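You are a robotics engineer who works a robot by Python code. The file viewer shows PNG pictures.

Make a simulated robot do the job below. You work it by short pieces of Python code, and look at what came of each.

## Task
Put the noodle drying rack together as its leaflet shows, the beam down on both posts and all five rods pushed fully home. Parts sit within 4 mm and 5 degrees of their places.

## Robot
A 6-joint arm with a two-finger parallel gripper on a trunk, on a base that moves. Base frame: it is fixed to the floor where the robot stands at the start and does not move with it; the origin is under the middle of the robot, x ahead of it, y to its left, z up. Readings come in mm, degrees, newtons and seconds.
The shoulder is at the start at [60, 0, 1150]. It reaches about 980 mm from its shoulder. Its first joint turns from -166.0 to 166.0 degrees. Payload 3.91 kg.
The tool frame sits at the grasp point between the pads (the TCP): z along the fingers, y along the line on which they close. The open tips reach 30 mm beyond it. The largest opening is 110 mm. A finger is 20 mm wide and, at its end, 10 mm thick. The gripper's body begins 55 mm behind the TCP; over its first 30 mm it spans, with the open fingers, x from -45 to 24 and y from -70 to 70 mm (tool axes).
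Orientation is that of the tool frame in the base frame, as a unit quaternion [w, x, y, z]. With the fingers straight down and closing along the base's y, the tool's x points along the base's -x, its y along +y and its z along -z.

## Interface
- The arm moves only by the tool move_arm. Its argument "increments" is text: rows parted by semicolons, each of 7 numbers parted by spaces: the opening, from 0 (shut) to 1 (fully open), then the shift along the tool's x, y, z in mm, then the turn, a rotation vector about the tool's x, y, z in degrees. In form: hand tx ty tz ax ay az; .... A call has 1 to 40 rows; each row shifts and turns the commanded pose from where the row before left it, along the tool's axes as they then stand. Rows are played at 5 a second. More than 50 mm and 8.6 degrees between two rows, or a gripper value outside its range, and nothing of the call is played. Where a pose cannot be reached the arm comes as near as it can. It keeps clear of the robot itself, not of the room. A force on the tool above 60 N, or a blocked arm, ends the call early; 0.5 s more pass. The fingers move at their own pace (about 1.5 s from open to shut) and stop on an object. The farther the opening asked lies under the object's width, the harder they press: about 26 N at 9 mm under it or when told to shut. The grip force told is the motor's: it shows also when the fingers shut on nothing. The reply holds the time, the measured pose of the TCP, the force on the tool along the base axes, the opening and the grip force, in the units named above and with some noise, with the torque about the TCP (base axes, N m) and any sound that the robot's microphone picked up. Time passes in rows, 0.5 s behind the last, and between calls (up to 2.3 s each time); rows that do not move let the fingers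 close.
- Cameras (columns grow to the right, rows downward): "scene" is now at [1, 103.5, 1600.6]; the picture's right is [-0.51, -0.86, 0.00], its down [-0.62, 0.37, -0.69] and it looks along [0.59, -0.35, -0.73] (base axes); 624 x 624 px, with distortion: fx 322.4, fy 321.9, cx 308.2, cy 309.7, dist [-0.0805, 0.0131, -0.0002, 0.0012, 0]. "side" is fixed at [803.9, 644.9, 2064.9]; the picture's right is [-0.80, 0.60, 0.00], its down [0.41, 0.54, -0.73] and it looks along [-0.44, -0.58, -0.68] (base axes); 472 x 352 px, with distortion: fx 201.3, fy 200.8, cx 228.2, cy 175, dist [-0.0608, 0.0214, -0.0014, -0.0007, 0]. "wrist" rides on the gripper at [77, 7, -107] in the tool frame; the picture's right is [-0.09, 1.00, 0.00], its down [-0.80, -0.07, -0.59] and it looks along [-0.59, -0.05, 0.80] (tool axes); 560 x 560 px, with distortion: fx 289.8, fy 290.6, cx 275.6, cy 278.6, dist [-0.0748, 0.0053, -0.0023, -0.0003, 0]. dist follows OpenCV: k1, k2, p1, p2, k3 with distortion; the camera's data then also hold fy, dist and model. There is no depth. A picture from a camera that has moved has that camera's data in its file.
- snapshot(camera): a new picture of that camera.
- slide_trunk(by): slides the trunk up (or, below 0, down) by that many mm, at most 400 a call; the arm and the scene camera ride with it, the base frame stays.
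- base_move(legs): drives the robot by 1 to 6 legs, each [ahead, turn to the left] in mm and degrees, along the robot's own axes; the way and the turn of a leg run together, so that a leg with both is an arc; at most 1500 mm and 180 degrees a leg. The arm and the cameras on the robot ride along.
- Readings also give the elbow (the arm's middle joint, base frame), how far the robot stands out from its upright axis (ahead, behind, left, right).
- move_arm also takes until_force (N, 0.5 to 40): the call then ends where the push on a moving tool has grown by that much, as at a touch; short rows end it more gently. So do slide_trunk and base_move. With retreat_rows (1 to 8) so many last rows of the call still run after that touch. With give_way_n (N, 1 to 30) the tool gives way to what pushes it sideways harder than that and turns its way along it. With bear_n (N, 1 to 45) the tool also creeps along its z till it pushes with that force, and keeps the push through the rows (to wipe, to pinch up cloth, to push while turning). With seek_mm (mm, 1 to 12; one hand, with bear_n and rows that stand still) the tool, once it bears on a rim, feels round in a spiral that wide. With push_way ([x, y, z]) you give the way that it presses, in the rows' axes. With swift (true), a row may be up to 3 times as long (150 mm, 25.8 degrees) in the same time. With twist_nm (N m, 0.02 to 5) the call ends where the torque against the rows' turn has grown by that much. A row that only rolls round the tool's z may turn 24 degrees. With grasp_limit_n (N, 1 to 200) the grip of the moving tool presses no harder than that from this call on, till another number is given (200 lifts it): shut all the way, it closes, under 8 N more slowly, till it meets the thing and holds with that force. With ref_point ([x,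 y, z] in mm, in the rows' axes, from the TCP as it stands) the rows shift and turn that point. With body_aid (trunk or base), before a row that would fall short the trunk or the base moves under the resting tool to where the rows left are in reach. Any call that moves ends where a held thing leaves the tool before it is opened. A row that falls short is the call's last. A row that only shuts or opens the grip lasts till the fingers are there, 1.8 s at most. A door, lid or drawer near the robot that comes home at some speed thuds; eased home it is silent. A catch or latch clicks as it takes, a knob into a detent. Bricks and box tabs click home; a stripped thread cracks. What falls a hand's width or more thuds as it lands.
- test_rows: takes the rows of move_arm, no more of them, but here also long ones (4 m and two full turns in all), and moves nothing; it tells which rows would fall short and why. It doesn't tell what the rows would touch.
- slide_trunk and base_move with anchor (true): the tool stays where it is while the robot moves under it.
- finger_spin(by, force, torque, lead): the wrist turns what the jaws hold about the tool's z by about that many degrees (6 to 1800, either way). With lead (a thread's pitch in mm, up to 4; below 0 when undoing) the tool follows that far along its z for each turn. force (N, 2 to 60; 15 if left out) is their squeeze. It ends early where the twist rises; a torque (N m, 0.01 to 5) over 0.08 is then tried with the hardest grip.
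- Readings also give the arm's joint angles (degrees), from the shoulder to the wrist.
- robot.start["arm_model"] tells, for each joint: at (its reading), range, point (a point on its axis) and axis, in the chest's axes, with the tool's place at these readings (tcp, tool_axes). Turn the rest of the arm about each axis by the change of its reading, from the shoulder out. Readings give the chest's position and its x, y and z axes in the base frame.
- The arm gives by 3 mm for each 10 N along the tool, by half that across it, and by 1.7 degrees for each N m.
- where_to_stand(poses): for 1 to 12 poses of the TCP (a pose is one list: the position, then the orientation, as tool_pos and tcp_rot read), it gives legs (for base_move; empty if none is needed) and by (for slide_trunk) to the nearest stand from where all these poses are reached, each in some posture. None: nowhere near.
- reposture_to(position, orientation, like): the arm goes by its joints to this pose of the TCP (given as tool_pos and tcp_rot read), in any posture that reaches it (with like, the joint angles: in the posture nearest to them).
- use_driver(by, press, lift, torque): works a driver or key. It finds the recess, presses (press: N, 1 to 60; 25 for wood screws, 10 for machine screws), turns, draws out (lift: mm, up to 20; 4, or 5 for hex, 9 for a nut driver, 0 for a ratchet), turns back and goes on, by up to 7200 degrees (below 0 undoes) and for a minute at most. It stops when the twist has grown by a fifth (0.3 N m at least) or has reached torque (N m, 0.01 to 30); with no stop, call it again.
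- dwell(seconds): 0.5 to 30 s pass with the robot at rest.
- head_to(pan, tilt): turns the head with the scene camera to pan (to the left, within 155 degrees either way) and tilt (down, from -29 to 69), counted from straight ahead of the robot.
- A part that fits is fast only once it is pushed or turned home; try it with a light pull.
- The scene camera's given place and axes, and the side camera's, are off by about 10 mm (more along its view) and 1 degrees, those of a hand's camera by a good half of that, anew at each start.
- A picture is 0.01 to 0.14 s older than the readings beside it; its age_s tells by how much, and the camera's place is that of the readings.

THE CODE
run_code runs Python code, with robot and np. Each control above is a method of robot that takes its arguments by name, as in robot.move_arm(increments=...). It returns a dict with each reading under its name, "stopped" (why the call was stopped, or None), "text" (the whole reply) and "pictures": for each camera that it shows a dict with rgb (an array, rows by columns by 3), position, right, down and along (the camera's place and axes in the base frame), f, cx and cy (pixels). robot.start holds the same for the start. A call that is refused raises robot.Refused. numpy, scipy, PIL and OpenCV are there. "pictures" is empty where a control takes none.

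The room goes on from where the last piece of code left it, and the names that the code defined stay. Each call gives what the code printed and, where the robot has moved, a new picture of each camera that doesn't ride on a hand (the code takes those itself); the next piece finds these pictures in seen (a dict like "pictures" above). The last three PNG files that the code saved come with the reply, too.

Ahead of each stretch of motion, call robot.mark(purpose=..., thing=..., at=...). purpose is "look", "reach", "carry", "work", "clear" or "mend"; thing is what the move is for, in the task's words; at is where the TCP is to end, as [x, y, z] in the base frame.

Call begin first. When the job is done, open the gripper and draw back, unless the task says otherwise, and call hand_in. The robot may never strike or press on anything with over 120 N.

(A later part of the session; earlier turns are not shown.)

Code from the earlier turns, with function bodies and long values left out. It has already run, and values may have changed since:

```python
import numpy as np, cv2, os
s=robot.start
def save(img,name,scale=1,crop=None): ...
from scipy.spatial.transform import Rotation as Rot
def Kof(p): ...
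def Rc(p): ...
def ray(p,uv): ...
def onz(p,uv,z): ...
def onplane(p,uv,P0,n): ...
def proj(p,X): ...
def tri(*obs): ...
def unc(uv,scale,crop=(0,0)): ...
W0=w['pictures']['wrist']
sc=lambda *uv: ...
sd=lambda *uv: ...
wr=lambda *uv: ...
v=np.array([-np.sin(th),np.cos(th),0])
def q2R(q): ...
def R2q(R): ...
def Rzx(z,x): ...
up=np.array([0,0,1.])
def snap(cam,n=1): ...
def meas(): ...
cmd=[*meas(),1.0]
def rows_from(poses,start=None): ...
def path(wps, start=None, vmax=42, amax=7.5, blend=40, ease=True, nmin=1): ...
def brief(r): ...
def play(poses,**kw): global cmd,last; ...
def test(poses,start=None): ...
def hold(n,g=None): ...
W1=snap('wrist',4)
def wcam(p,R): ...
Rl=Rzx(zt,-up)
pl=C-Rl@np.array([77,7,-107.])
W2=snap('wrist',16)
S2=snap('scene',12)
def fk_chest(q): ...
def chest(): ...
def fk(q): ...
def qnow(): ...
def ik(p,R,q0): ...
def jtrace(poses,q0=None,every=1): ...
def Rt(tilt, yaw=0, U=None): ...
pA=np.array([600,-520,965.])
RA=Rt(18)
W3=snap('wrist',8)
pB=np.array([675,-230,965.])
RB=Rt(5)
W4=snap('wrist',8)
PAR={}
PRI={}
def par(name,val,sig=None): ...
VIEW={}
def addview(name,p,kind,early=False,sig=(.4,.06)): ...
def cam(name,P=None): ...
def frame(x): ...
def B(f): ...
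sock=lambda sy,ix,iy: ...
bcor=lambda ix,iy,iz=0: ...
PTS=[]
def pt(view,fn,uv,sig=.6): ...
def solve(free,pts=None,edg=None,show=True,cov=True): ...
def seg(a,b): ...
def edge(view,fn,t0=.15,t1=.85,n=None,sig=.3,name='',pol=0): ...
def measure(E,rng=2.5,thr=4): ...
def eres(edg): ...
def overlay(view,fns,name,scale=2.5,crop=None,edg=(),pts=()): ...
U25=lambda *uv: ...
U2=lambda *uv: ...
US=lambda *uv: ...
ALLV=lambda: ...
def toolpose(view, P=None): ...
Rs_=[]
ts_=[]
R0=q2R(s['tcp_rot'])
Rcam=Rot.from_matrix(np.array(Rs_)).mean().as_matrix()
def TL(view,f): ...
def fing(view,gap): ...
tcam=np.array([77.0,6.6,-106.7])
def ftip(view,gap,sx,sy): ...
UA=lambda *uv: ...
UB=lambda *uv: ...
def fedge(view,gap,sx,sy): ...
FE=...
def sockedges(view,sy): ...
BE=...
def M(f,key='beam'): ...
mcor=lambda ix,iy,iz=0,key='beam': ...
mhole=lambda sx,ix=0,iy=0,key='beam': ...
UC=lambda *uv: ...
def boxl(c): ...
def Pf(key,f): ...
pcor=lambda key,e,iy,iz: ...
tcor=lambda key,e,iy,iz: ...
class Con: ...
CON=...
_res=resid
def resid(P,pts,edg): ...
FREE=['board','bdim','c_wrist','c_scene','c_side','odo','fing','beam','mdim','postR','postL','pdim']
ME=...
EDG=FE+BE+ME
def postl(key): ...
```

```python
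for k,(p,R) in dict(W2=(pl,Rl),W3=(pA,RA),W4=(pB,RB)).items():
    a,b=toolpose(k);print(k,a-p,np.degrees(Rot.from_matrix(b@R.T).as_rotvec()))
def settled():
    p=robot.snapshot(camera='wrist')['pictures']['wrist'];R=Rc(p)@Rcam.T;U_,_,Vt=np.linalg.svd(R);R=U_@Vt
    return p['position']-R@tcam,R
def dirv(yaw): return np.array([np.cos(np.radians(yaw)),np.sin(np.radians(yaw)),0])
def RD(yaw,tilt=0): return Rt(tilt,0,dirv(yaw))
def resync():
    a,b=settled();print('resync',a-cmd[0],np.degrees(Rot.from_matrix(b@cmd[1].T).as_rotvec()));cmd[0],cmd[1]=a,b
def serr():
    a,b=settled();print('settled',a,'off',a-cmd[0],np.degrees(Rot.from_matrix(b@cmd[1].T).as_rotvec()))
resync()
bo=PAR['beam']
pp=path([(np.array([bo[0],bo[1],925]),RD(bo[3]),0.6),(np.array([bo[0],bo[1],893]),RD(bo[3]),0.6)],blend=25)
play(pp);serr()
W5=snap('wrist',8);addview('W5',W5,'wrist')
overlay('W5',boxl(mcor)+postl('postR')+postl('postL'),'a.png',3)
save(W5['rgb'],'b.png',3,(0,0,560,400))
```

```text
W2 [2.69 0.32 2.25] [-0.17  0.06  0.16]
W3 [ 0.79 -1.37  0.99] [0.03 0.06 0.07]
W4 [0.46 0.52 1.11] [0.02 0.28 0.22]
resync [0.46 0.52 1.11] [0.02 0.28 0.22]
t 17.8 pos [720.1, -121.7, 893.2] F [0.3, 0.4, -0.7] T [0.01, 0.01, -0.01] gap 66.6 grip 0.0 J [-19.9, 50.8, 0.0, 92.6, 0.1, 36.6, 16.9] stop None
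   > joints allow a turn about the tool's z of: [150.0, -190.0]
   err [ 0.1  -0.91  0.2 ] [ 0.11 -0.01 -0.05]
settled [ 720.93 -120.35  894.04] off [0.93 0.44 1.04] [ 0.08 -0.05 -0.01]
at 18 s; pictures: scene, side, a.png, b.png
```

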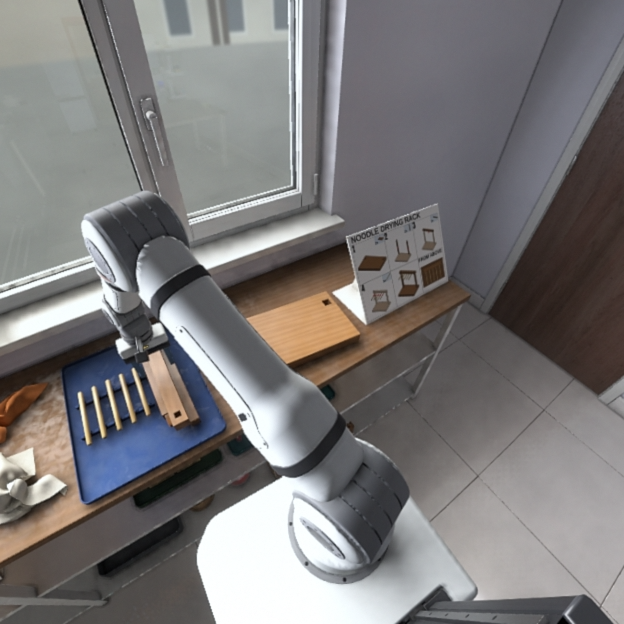

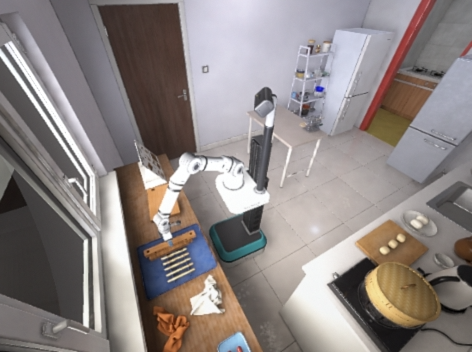

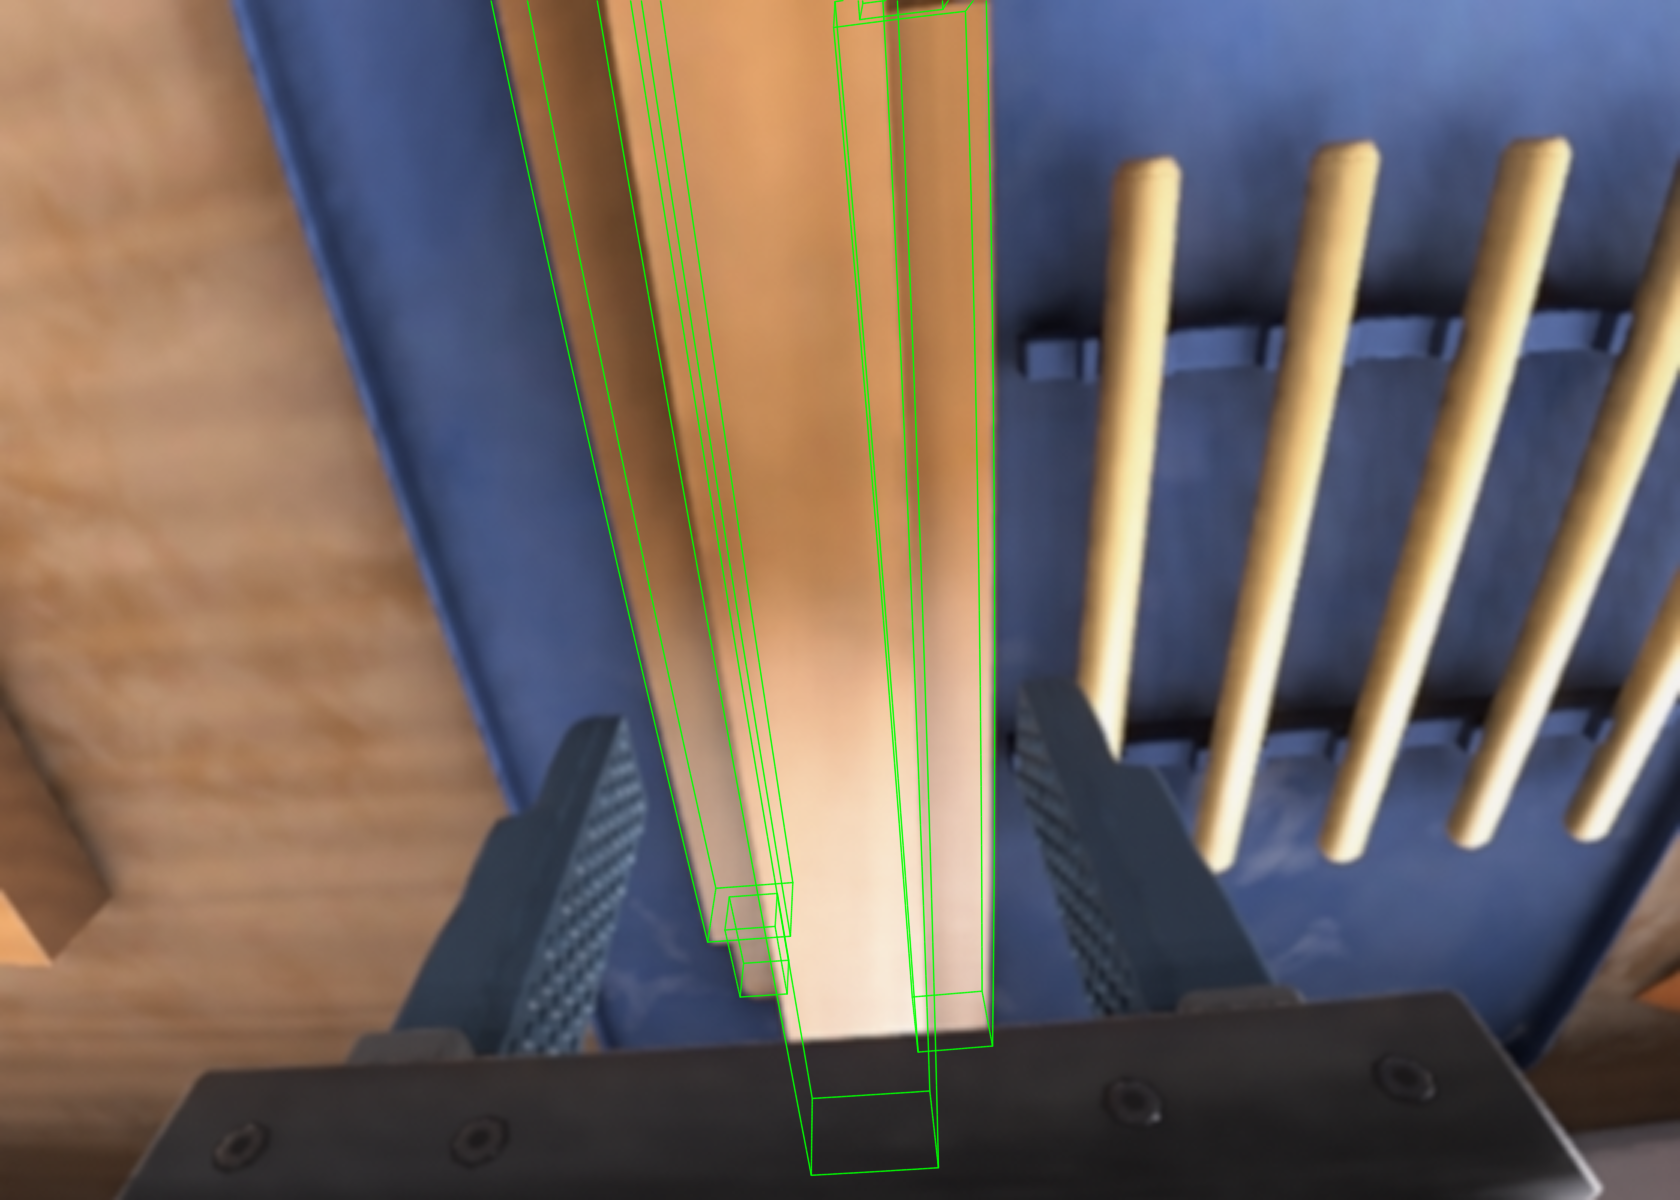

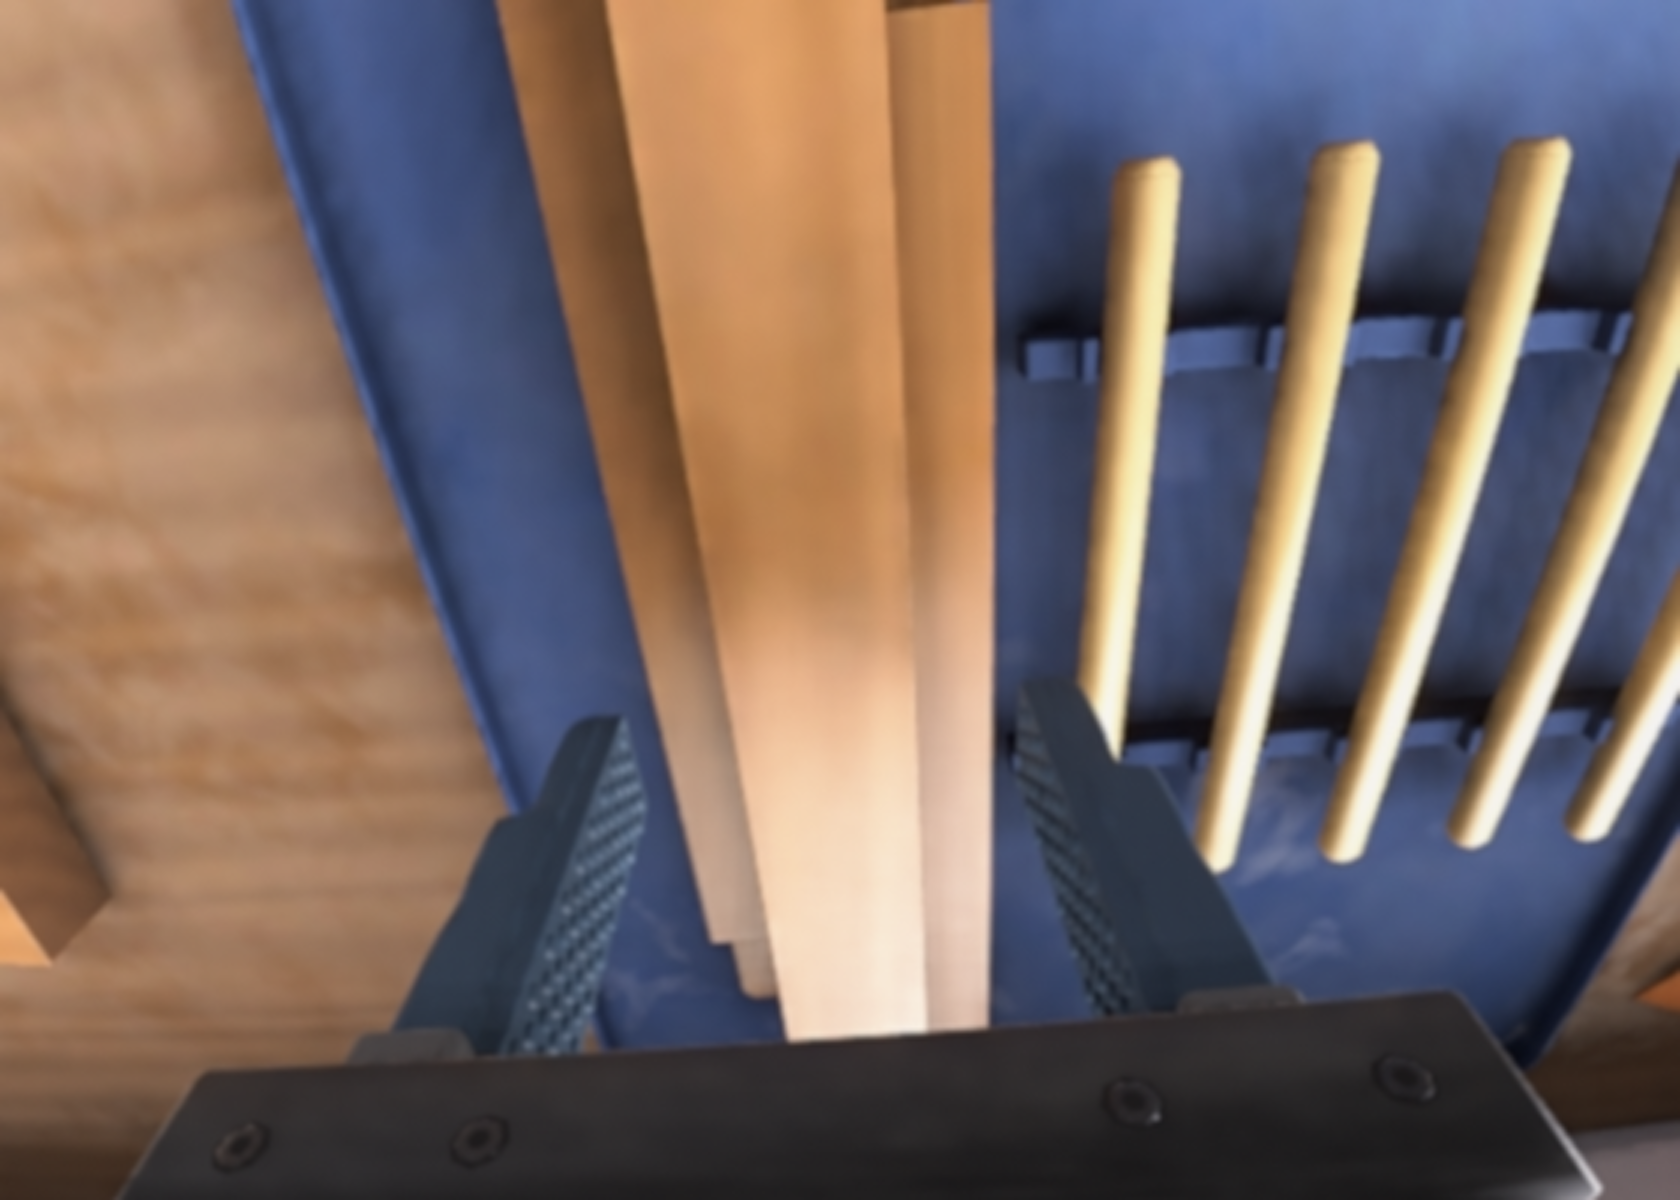

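```python
ME=[edge('W4',seg(mcor(-1,-1),mcor(1,-1)),.2,.68,name='bR'),edge('W4',seg(mcor(-1,1),mcor(1,1)),.4,.8,name='bL'),
 edge('W4',seg(pcor('postR',0,-1,1),pcor('postR',1,-1,1)),.15,.7,name='pR'),edge('W4',seg(mcor(-1,-1,1),mcor(1,-1,1)),.25,.6,name='bRlow'),
 edge('S2',seg(mcor(-1,-1),mcor(1,-1)),.05,.95,name='bR'),edge('S2',seg(pcor('postR',0,-1,1),pcor('postR',1,-1,1)),.05,.95,name='pR'),edge('S2',seg(pcor('postL',0,-1,1),pcor('postL',1,-1,1)),.05,.95,name='pL'),
 edge('W5',seg(mcor(-1,-1),mcor(1,-1)),.22,.8,name='bR'),edge('W5',seg(mcor(-1,1),mcor(1,1)),.22,.8,name='bL'),
 edge('W5',seg(pcor('postR',0,-1,1),pcor('postR',1,-1,1)),.25,.97,name='pR'),edge('W5',seg(pcor('postL',0,-1,1),pcor('postL',1,-1,1)),.1,.97,name='pL'),
 edge('W5',seg(pcor('postL',1,-1,1),pcor('postL',1,1,1)),.1,.7,name='pLsh'),edge('W5',seg(pcor('postR',1,-1,1),pcor('postR',1,1,1)),.08,.2,name='pRsh'),
 edge('W5',seg(tcor('postR',0,-1,1),tcor('postR',1,-1,1)),.35,.75,name='ten'),edge('W5',seg(tcor('postR',1,-1,1),tcor('postR',1,1,1)),.3,.55,name='tenend'),
 edge('W5',seg(bcor(-1,1,1),bcor(1,1,1)),.75,.95,name='bdlow'),edge('W5',seg(bcor(-1,1),bcor(1,1)),.9,.98,name='bdL')]
for E in ME:measure(E,3,2)
# rods: centre x,y,z,yaw
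par('rdim',[90,6],[5,.7])
for i in range(5): par('rod%d'%i,list(np.array([735,-45,0])+v*38*i+[0,0,808])+[-9.5])
def rend(key,sx):
    def g(P):
        o,R=frame(P[key]);return o+R[:,0]*sx*P['rdim'][0]
    return g
def sil(a,b,side,rad=lambda P:P['rdim'][1]):
    def f(P,t,c):
        A,Bb=a(P),b(P);X=A+(Bb-A)*t[:,None];ax=(Bb-A)/np.linalg.norm(Bb-A)
        w_=c['position']-X;w_-=np.outer(w_@ax,ax);dist=np.linalg.norm(w_,axis=1)[:,None];w_/=dist
        r=rad(P);sn=r/dist
        return X+r*(side*np.cross(ax,w_)*np.sqrt(1-sn**2)+w_*sn)
    return f
U3=lambda *uv:unc(uv,3)
RP=[]
def rpt(view,key,sx,uv,sig=1.5):RP.append((view,rend(key,sx),np.array(uv,float),sig))
for i,uv in enumerate([(1148,160),(1348,146),(1537,142)]):rpt('W5','rod%d'%i,-1,U3(*uv))
for i,uv in enumerate([(1216,860),(1342,848),(1469,836),(1587,828)]):rpt('W5','rod%d'%(i+1),1,U3(*uv))
for i,uv in enumerate([(1249,165),(1360,158)]):rpt('W4','rod%d'%i,-1,U25(*uv))
for i,uv in enumerate([(1117,607),(1199,598),(1279,593),(1359,584)]):rpt('W4','rod%d'%i,1,U25(*uv))
for i,(a,b) in enumerate([((393,575),(335,398)),((335,605),(285,421)),((276,634),(232,446)),((216,665),(177,471)),((155,696),(120,494))]):
    rpt('S2','rod%d'%i,-1,US(*a),.8);rpt('S2','rod%d'%i,1,US(*b),.8)
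RK=['rod%d'%i for i in range(5)]
CON=CON[:3]+[lambda P,i=i:(P['rod%d'%i][2]-P['rod0'][2])/.1 for i in range(1,5)]
EDG=FE+BE+ME
solve(RK+['rdim'],RP,[],show=False)
RE=[]
for vw,ks in dict(W4=[0,1,2],W5=[0,1,2,3]).items():
    for i in ks:
        for sd_ in(-1,1):RE.append(edge(vw,sil(rend('rod%d'%i,-1),rend('rod%d'%i,1),sd_),.06,.62 if (vw,i)==('W5',0) else .94,name='r%d'%i,sig=.6))
for E in RE:measure(E,3)
EDG+=RE
solve(FREE+RK+['rdim']+ALLV(),PTS+RP,EDG,show=2);eres(ME+RE)
def rodl(k): return [sil(rend(k,-1),rend(k,1),sd_) for sd_ in(-1,1)]
overlay('W5',sum([rodl(k) for k in RK],[]),'a.png',3,edg=EDG)
```

```text
rms 0.72
board [ 665.76 -535.53  815.52  -15.65] +- [0.76 0.53 0.82 0.08]
bdim [145.18  12.84 170.65  49.84 170.53  31.28] +- [0.22 0.06 0.31 0.22 0.25 0.28]
c_wrist [ 0.69 -3.37 -1.52 -0.19 -0.16  0.41] +- [0.25 0.4  0.83 0.09 0.09 0.07]
c_scene [ 1.59  7.03  2.31  0.55  0.46 -1.02] +- [3.51 4.96 2.35 0.26 0.2  0.16]
c_side [-0.22 -0.05 -0.13  0.15 -0.31 -0.16] +- [8.7  8.75 9.02 0.33 0.31 0.42]
odo [ 0.21  1.78 -0.05] +- [1.58 1.75 0.15]
fing [10.08 29.91  1.99] +- [0.1  0.49 0.29]
beam [ 720.6  -120.09  841.8    -9.39] +- [1.1  0.42 1.   0.11]
mdim [171.1   20.46  30.49   9.  ] +- [0.9  0.15 0.44 2.  ]
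postR [ 552.76 -124.42  799.03   -9.21] +- [1.21 0.63 1.07 0.13]
postL [ 874.16 -116.96  799.03  171.31] +- [1.39 0.71 1.07 0.13]
pdim [260.25  12.27  29.53   7.24] +- [1.23 0.41 0.43 0.49]
rod0 [731.04 -53.26 803.81  -9.37] +- [1.01 0.62 1.43 0.25]
rod1 [736.61 -15.75 803.82  -9.71] +- [1.02 0.77 1.44 0.23]
rod2 [743.06  21.73 803.81  -9.62] +- [1.07 0.96 1.44 0.26]
rod3 [748.89  60.9  803.81 -10.57] +- [1.55 1.19 1.44 0.4 ]
rod4 [756.77  98.35 803.81  -9.86] +- [1.74 1.53 1.44 0.78]
rdim [83.36  5.76] +- [0.57 0.09]
v_W0 [-0.    0.1  -0.1  -0.02 -0.01  0.  ] +- [0.39 0.4  0.41 0.06 0.06 0.06]
v_S0 [-0.02  0.04 -0.01 -0.01 -0.01 -0.  ] +- [0.39 0.4  0.4  0.05 0.05 0.06]
v_W1 [ 0.04  0.06 -0.02 -0.01  0.    0.  ] +- [0.37 0.37 0.39 0.05 0.05 0.05]
v_W2 [ 0.01  0.08 -0.02 -0.02  0.    0.02] +- [0.37 0.39 0.39 0.06 0.05 0.06]
v_W3 [ 0.11 -1.06  0.03  0.04  0.03 -0.02] +- [0.33 0.53 0.37 0.06 0.05 0.05]
v_W4 [-0.13  0.97  0.05 -0.03 -0.07  0.01] +- [0.34 0.55 0.31 0.06 0.06 0.05]
v_S2 [ 0.03 -0.03  0.01  0.02  0.01 -0.  ] +- [0.39 0.39 0.4  0.05 0.05 0.06]
v_D1 [-0. -0. -0.  0. -0. -0.] +- [0.01 0.01 0.01 0.   0.   0.  ]
v_W5 [-0.03 -0.22  0.    0.03  0.04 -0.03] +- [0.36 0.41 0.34 0.06 0.06 0.06]
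W4 bR 20 -0.45 0.22 | W4 bL 20 0.62 0.26 | W4 pR 20 -0.02 0.17 | W4 bRlow 20 0.02 0.11 | S2 bR 20 0.29 0.23 | S2 pR 20 0.11 0.07 | S2 pL 20 -0.20 0.06 | W5 bR 20 0.29 0.22 | W5 bL 2 -3.13 0.02 | W5 pR 20 0.02 0.12 | W5 pL 20 0.06 0.11 | W5 pLsh none
W5 pRsh 3 -0.02 0.08 | W5 ten 3 0.01 0.06 | W5 tenend 3 -0.00 0.14 | W5 bdlow 3 0.02 0.14 | W5 bdL 5 -0.06 0.08 | W4 r0 20 -0.17 0.22 | W4 r0 2 -0.65 0.40 | W4 r1 20 -0.45 0.12 | W4 r1 6 1.14 0.75 | W4 r2 11 -0.43 0.09 | W4 r2 2 0.29 1.29 | W5 r0 20 0.45 0.10 | W5 r0 17 -0.21 0.63 | W5 r1 20 0.03 0.28 | W5 r1 16 -0.27 0.67 | W5 r2 20 0.39 0.13 | W5 r2 15 -0.14 0.77 | W5 r3 14 -0.23 0.65 | W5 r3 7 0.06 1.62 |
at 18 s; pictures: a.png
```

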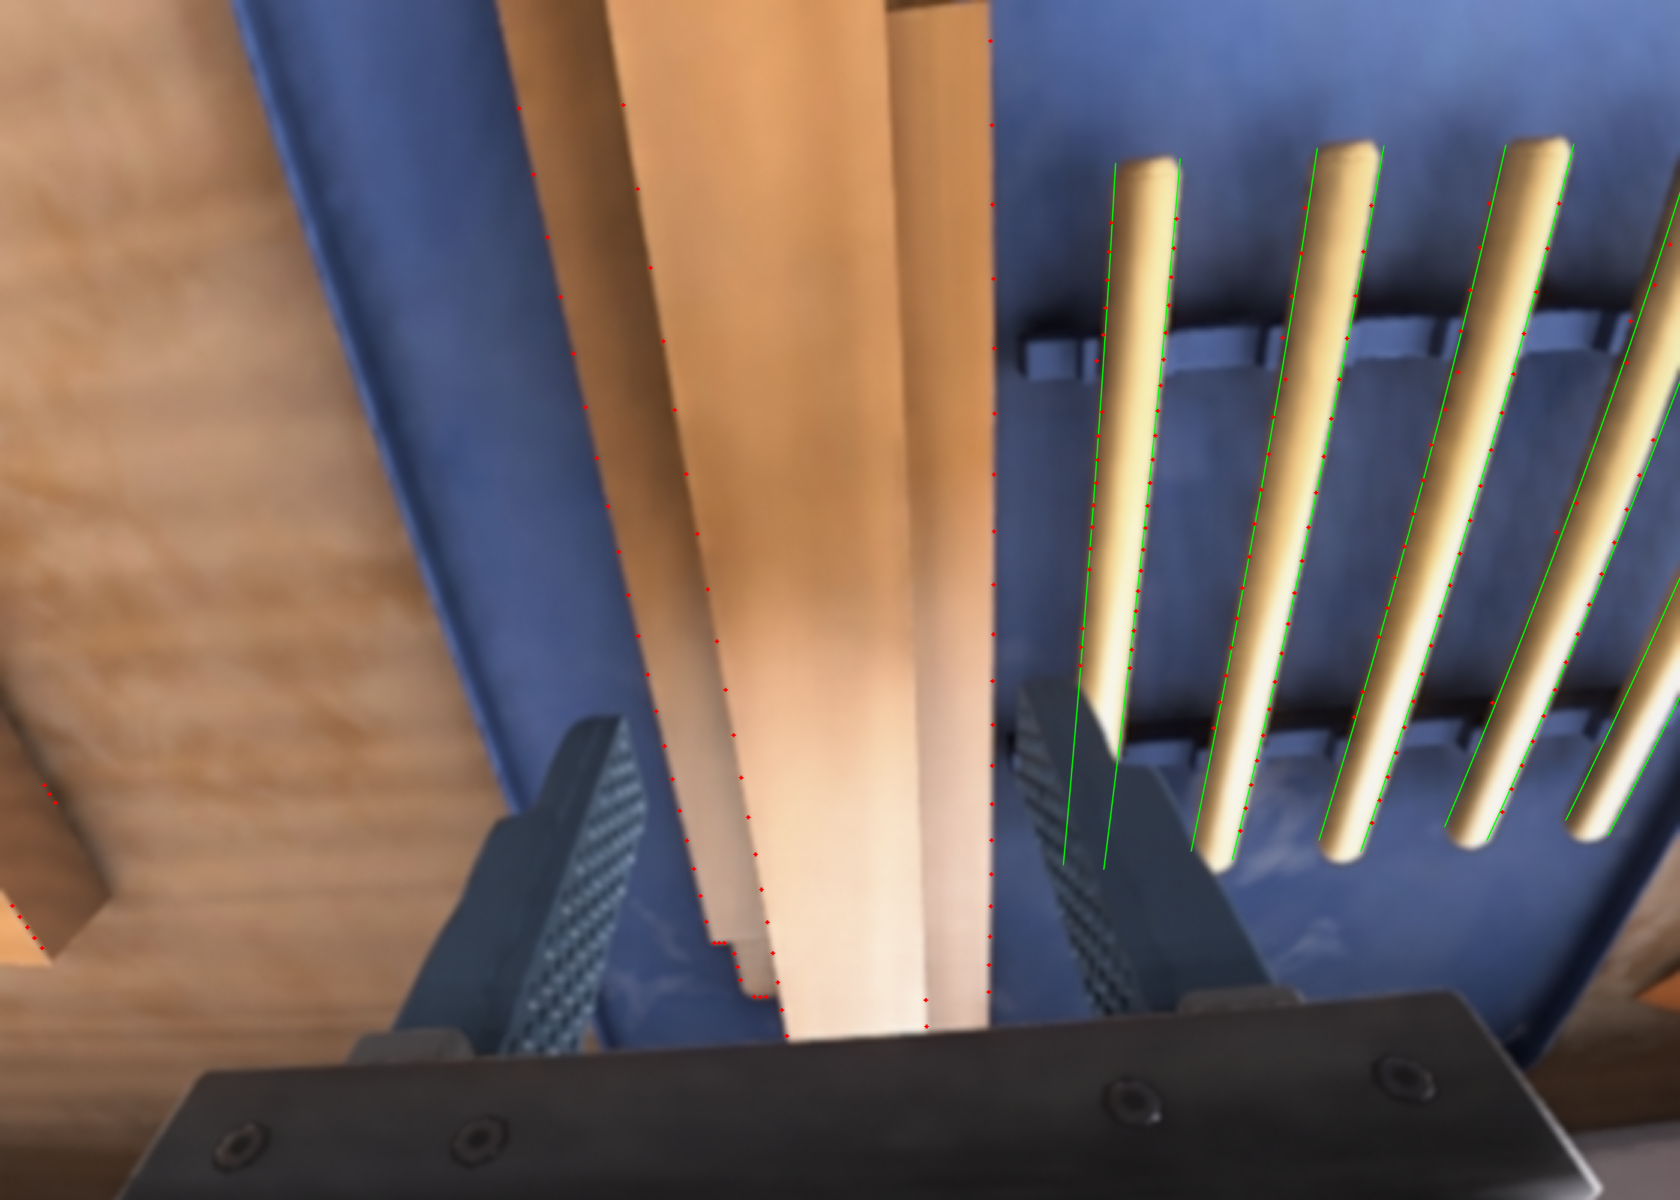

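```python
ME=[E for E in ME if not(E['view']=='W4' and E['name']=='bL')]
for E in ME:
    if E['name']=='bL':measure(E,6,1.5)
ME.append(edge('W4',seg(mcor(-1,1),mcor(1,1)),.1,.19,name='bL'));measure(ME[-1],6)
ME.append(edge('W4',seg(pcor('postR',0,-1,-1),pcor('postR',1,-1,-1)),.2,.7,name='pRlow'));measure(ME[-1],3,2)
EDG=FE+BE+ME+RE
solve(FREE+RK+['rdim']+ALLV(),PTS+RP,EDG,show=1);eres(ME)
save(np.clip((W4['rgb']/255)**.6*255,0,255).astype(np.uint8),'a.png',6,(330,0,500,200))
overlay('W5',boxl(mcor)+postl('postR')+postl('postL'),'b.png',4,(140,0,380,360),edg=EDG)
```

```text
rms 0.68
board [ 666.36 -535.56  815.77  -15.66] +- [0.76 0.53 0.8  0.08]
bdim [145.24  12.85 170.69  49.97 170.57  31.35] +- [0.21 0.06 0.31 0.22 0.24 0.28]
c_wrist [ 0.64 -3.68 -1.53 -0.3  -0.14  0.42] +- [0.25 0.4  0.82 0.09 0.08 0.07]
c_scene [ 0.73  8.62  3.98  0.65  0.48 -0.98] +- [3.36 4.97 2.32 0.26 0.19 0.16]
c_side [-0.65 -0.6   1.11  0.12 -0.33 -0.13] +- [8.71 8.75 9.02 0.33 0.31 0.42]
odo [ 0.23  1.35 -0.05] +- [1.57 1.74 0.15]
fing [10.08 29.91  2.01] +- [0.1  0.49 0.29]
beam [ 720.99 -121.37  841.53   -9.46] +- [1.07 0.39 0.98 0.1 ]
mdim [171.1   19.2   30.07   9.  ] +- [0.88 0.09 0.39 2.  ]
postR [ 553.39 -124.3   799.08   -9.24] +- [1.18 0.57 1.02 0.12]
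postL [ 873.93 -117.22  799.08  171.26] +- [1.35 0.65 1.02 0.13]
pdim [259.75  12.37  29.53   7.4 ] +- [1.19 0.3  0.43 0.39]
rod0 [730.88 -53.63 805.06  -9.33] +- [1.   0.6  1.4  0.25]
rod1 [736.41 -16.34 805.07  -9.66] +- [1.01 0.75 1.4  0.23]
rod2 [742.85  20.94 805.06  -9.52] +- [1.05 0.93 1.4  0.26]
rod3 [748.45  59.83 805.06 -10.54] +- [1.52 1.16 1.4  0.4 ]
rod4 [756.29  97.19 805.06  -9.9 ] +- [1.73 1.51 1.4  0.78]
rdim [83.04  5.74] +- [0.55 0.09]
W4 bR 20 -0.17 0.08 | W4 pR 20 0.03 0.06 | W4 bRlow 20 0.09 0.19 | S2 bR 20 0.17 0.21 | S2 pR 20 0.02 0.07 | S2 pL 20 -0.08 0.05 | W5 bR 20 0.09 0.24 | W5 bL 17 0.27 1.96 | W5 pR 20 0.07 0.06 | W5 pL 20 0.02 0.11 | W5 pLsh none
W5 pRsh 3 -0.01 0.08 | W5 ten 3 0.01 0.06 | W5 tenend 3 -0.00 0.14 | W5 bdlow 3 0.01 0.14 | W5 bdL 5 -0.05 0.07 | W4 bL 11 0.73 1.37 | W4 pRlow 20 -0.08 0.17 |
at 18 s; pictures: a.png, b.png
```

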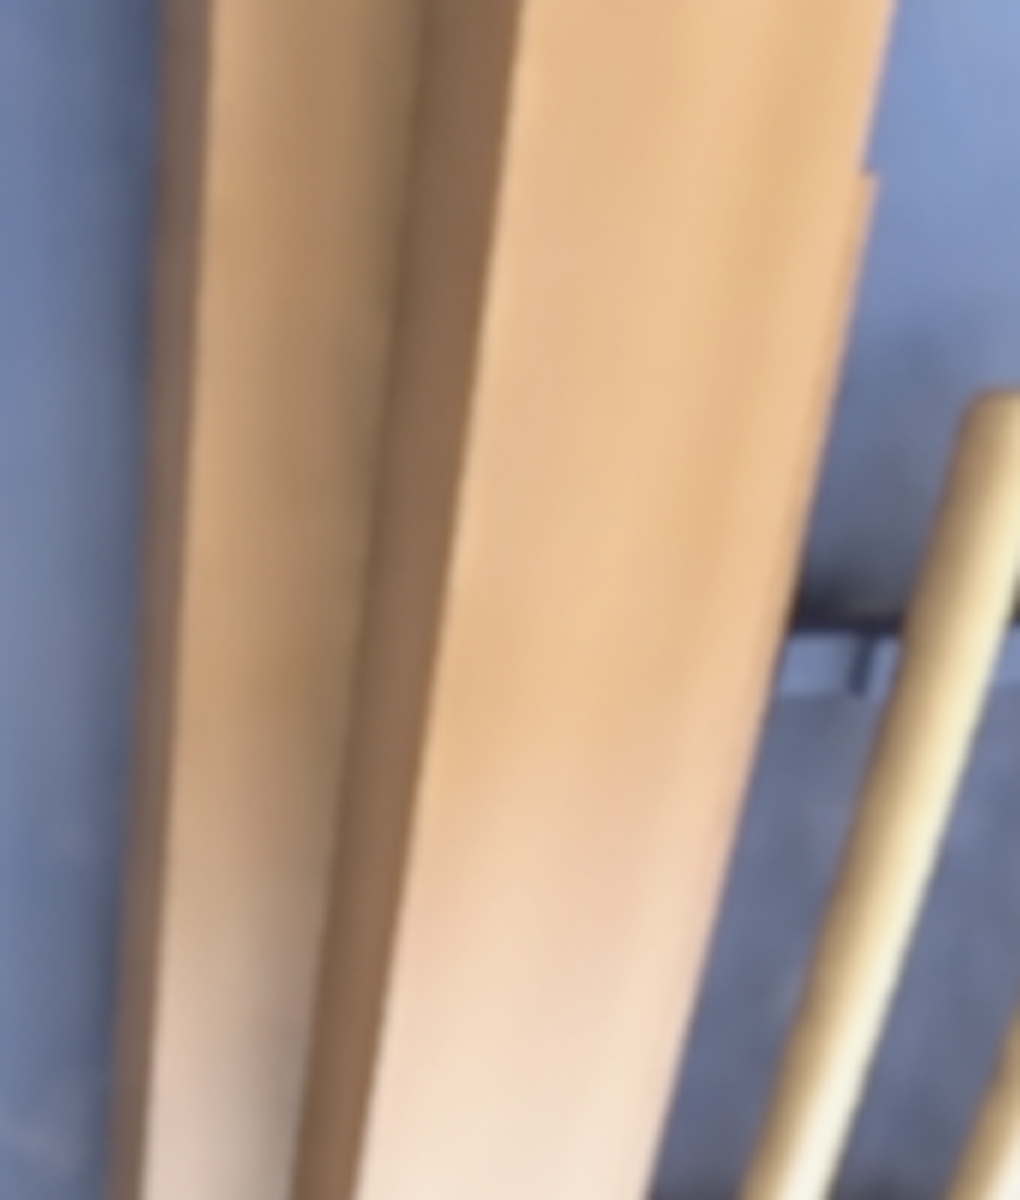

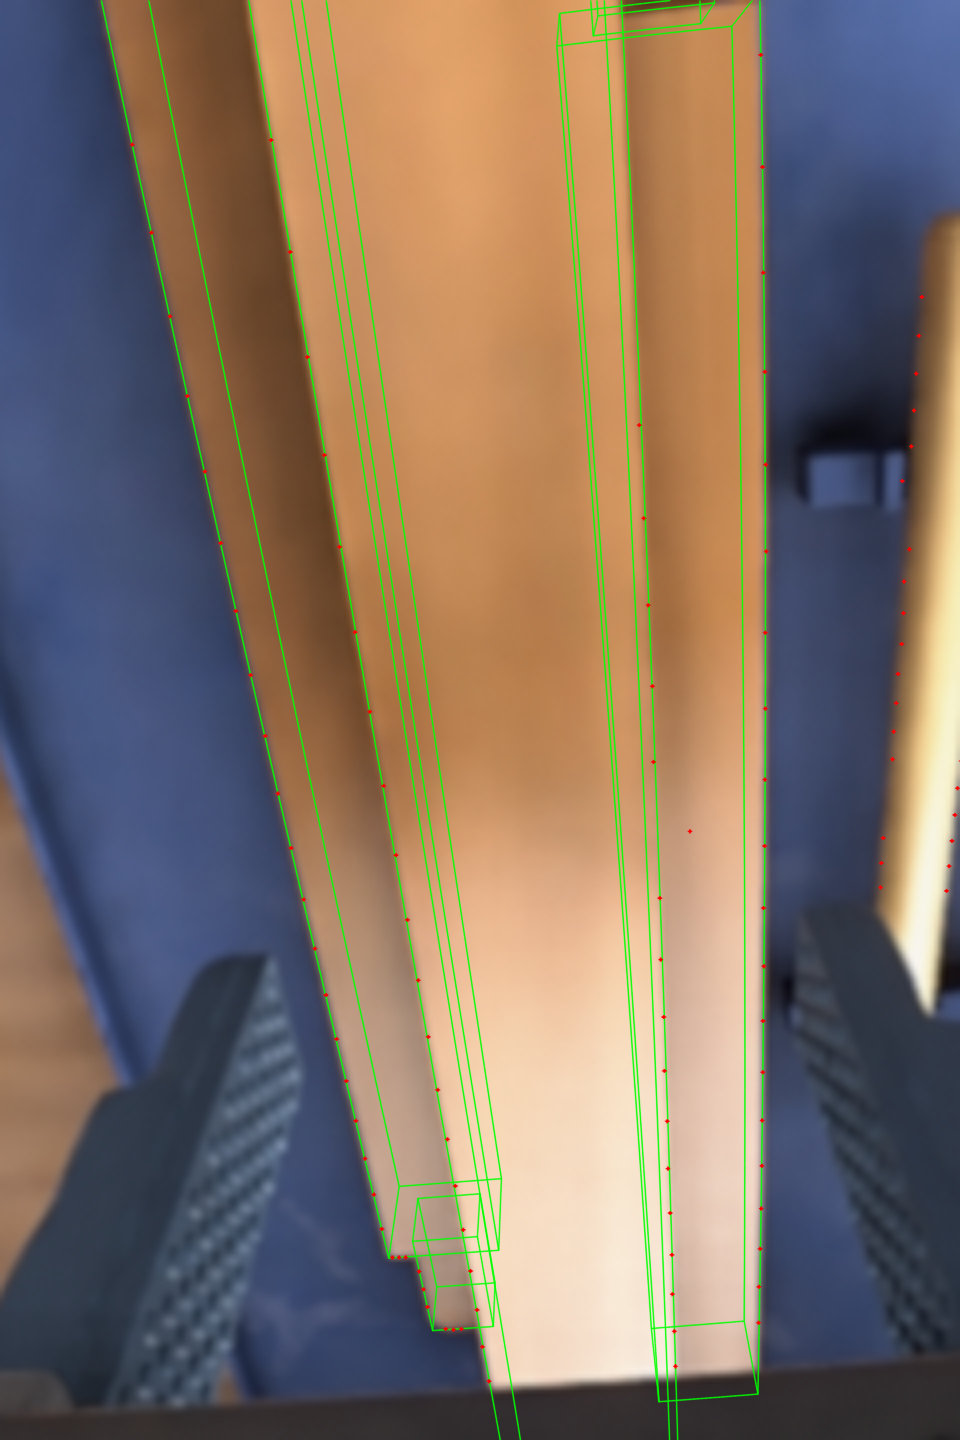

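```python
bo=PAR['beam'].copy();Rb=RD(bo[3]);vb=dirv(bo[3]+90)
off=np.array([.7,.2,.7])
pg=np.array([bo[0],bo[1],846.5])-vb*.5-off
robot.mark(purpose='reach',thing='beam',at=[float(x) for x in pg])
pp=path([(pg,Rb,0.47)],vmax=25)
pp+=[(pg,Rb,0.47),(pg,Rb,0.0),(pg,Rb,0.0)]
play(pp);serr()
W6=snap('wrist',4);addview('W6',W6,'wrist')
overlay('W6',boxl(mcor)+postl('postR')+postl('postL'),'a.png',2.5)
```

```text
t 20.2 pos [719.7, -122.2, 846.5] F [0.8, 0.5, 0.1] T [0.05, 0.08, -0.02] gap 37.7 grip 25.9 J [-19.8, 55.9, 0.0, 91.4, -0.4, 32.4, 17.7] stop None
   > mean force: [-0.24, 0.18, 0.08]
   > joints allow a turn about the tool's z of: [150.0, -190.0]
   err [-0.51 -0.13  0.7 ] [-0.13 -0.22 -0.29]
settled [ 719.42 -121.6   846.55] off [-0.79  0.47  0.75] [-0.22 -0.13 -0.55]
at 20 s; pictures: scene, side, a.png
```

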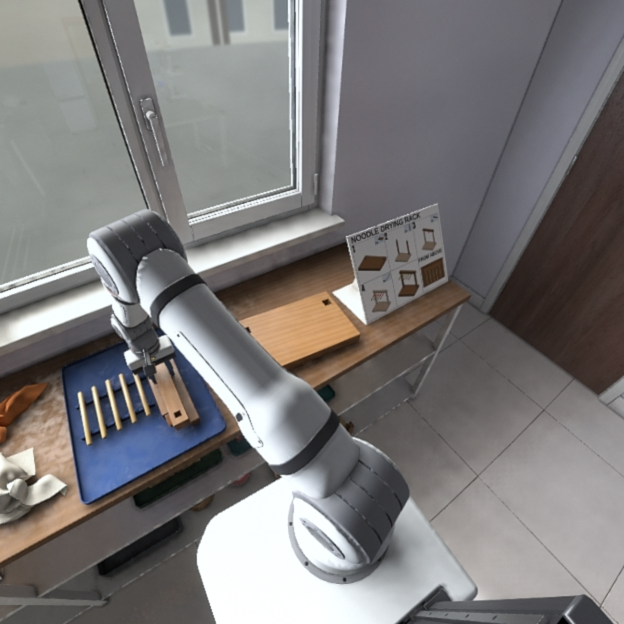

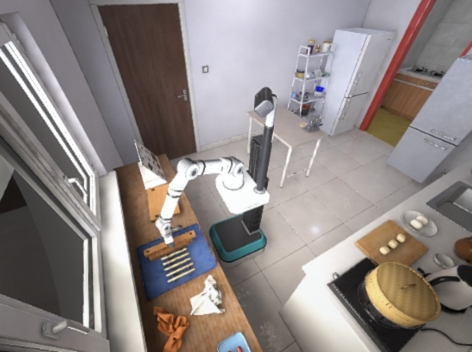

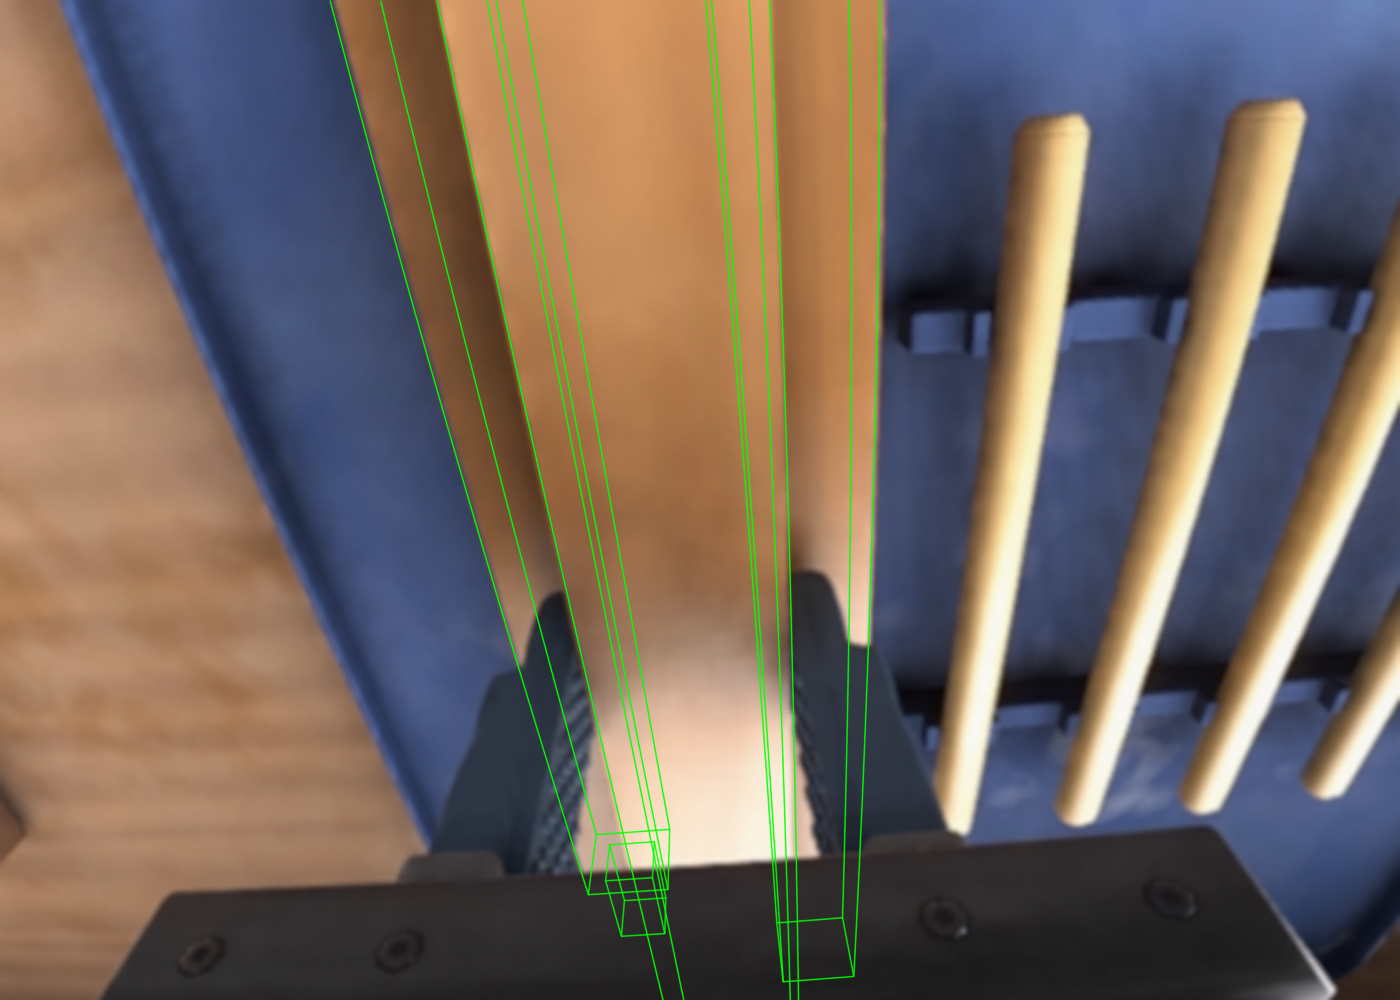

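```python
print('tray edge',[onz(cam('W4'),U25(*uv),790) for uv in [(713,20),(735,380),(757,780)]])
p0=cmd[0].copy();pd=np.array([692,-287,819.5])
robot.mark(purpose='carry',thing='beam (set aside to free the posts)',at=[float(x) for x in pd])
pp=path([(p0+up*32,Rb,0),(np.r_[pd[:2],p0[2]+32],Rb,0),(pd+up*5,Rb,0)],vmax=32,blend=22)
play(pp)
play([(pd+up*(5-2*i),Rb,0) for i in range(1,6)],until_force=3.5)
serr()
```

```text
tray edge [array([ 576.89, -193.91,  790.  ]), array([ 679.75, -211.38,  790.  ]), array([ 897.09, -247.98,  790.  ])]
t 22.6 pos [691.5, -290.8, 823.7] F [-0.4, 0.2, -2.9] T [0.0, 0.02, -0.05] gap 37.7 grip 26.1 J [-3.0, 56.3, 0.0, 96.4, -0.4, 27.0, 0.8] stop None
   > joints allow a turn about the tool's z of: [170.0, -170.0]
   err [-0.5 -3.8 -0.8] [-0.25 -0.21 -0.29]
t 24.0 pos [692.4, -287.1, 815.7] F [1.1, 0.5, -2.3] T [0.03, 0.0, -0.01] gap 37.7 grip 26.0 J [-3.2, 57.3, 0.0, 95.8, -0.4, 26.6, 1.1] stop None
   > joints allow a turn about the tool's z of: [170.0, -170.0]
   err [ 0.4 -0.1  1.2] [-0.25 -0.21 -0.29]
settled [ 692.2  -288.89  816.39] off [ 0.2  -1.89  1.89] [-0.33 -0.21 -0.47]
at 24 s; pictures: scene, side
```

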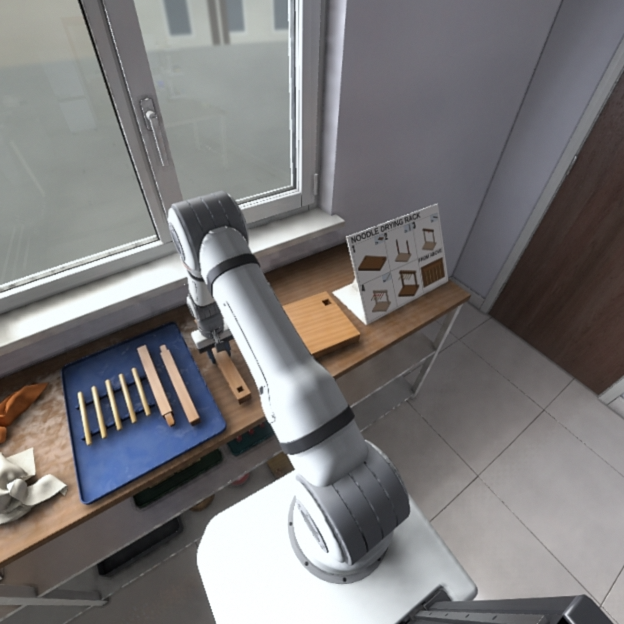

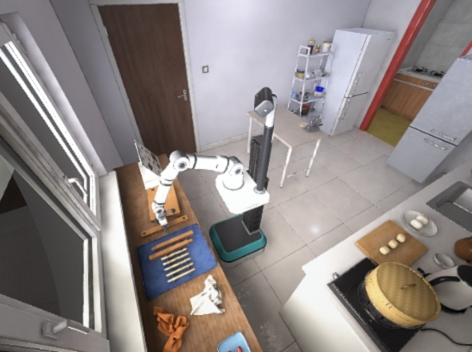

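```python
p0=cmd[0].copy()
play([(p0-up*1.5*i,Rb,0) for i in range(1,7)],until_force=3.0)
serr()
W7=snap('wrist',4);addview('W7',W7,'wrist');S3=snap('scene',8);addview('S3',S3,'scene')
save(W7['rgb'],'a.png',2.5,(0,0,560,400));save(S3['rgb'],'b.png',8,(120,310,270,440))
```

```text
t 25.2 pos [693.4, -288.0, 816.2] F [-0.2, -0.1, -1.3] T [0.03, 0.21, 0.06] gap 37.7 grip 25.9 J [-3.2, 57.4, 0.0, 95.7, -0.3, 26.6, 1.0] stop stopped in row 3: the force on the tool changed by as much as was asked; the commanded pose now lies on the row's line, as far along as the tool got
   > joints allow a turn about the tool's z of: [170.0, -170.0]
   > stopped in row 3: the force on the tool changed by as much as was asked; the commanded pose now lies on the row's line, as far along as the tool got
settled [ 693.28 -288.17  815.23] off [-0.12 -0.17 -0.97] [ 0.05  0.01 -0.18]
at 25 s; pictures: scene, side, a.png, b.png
```

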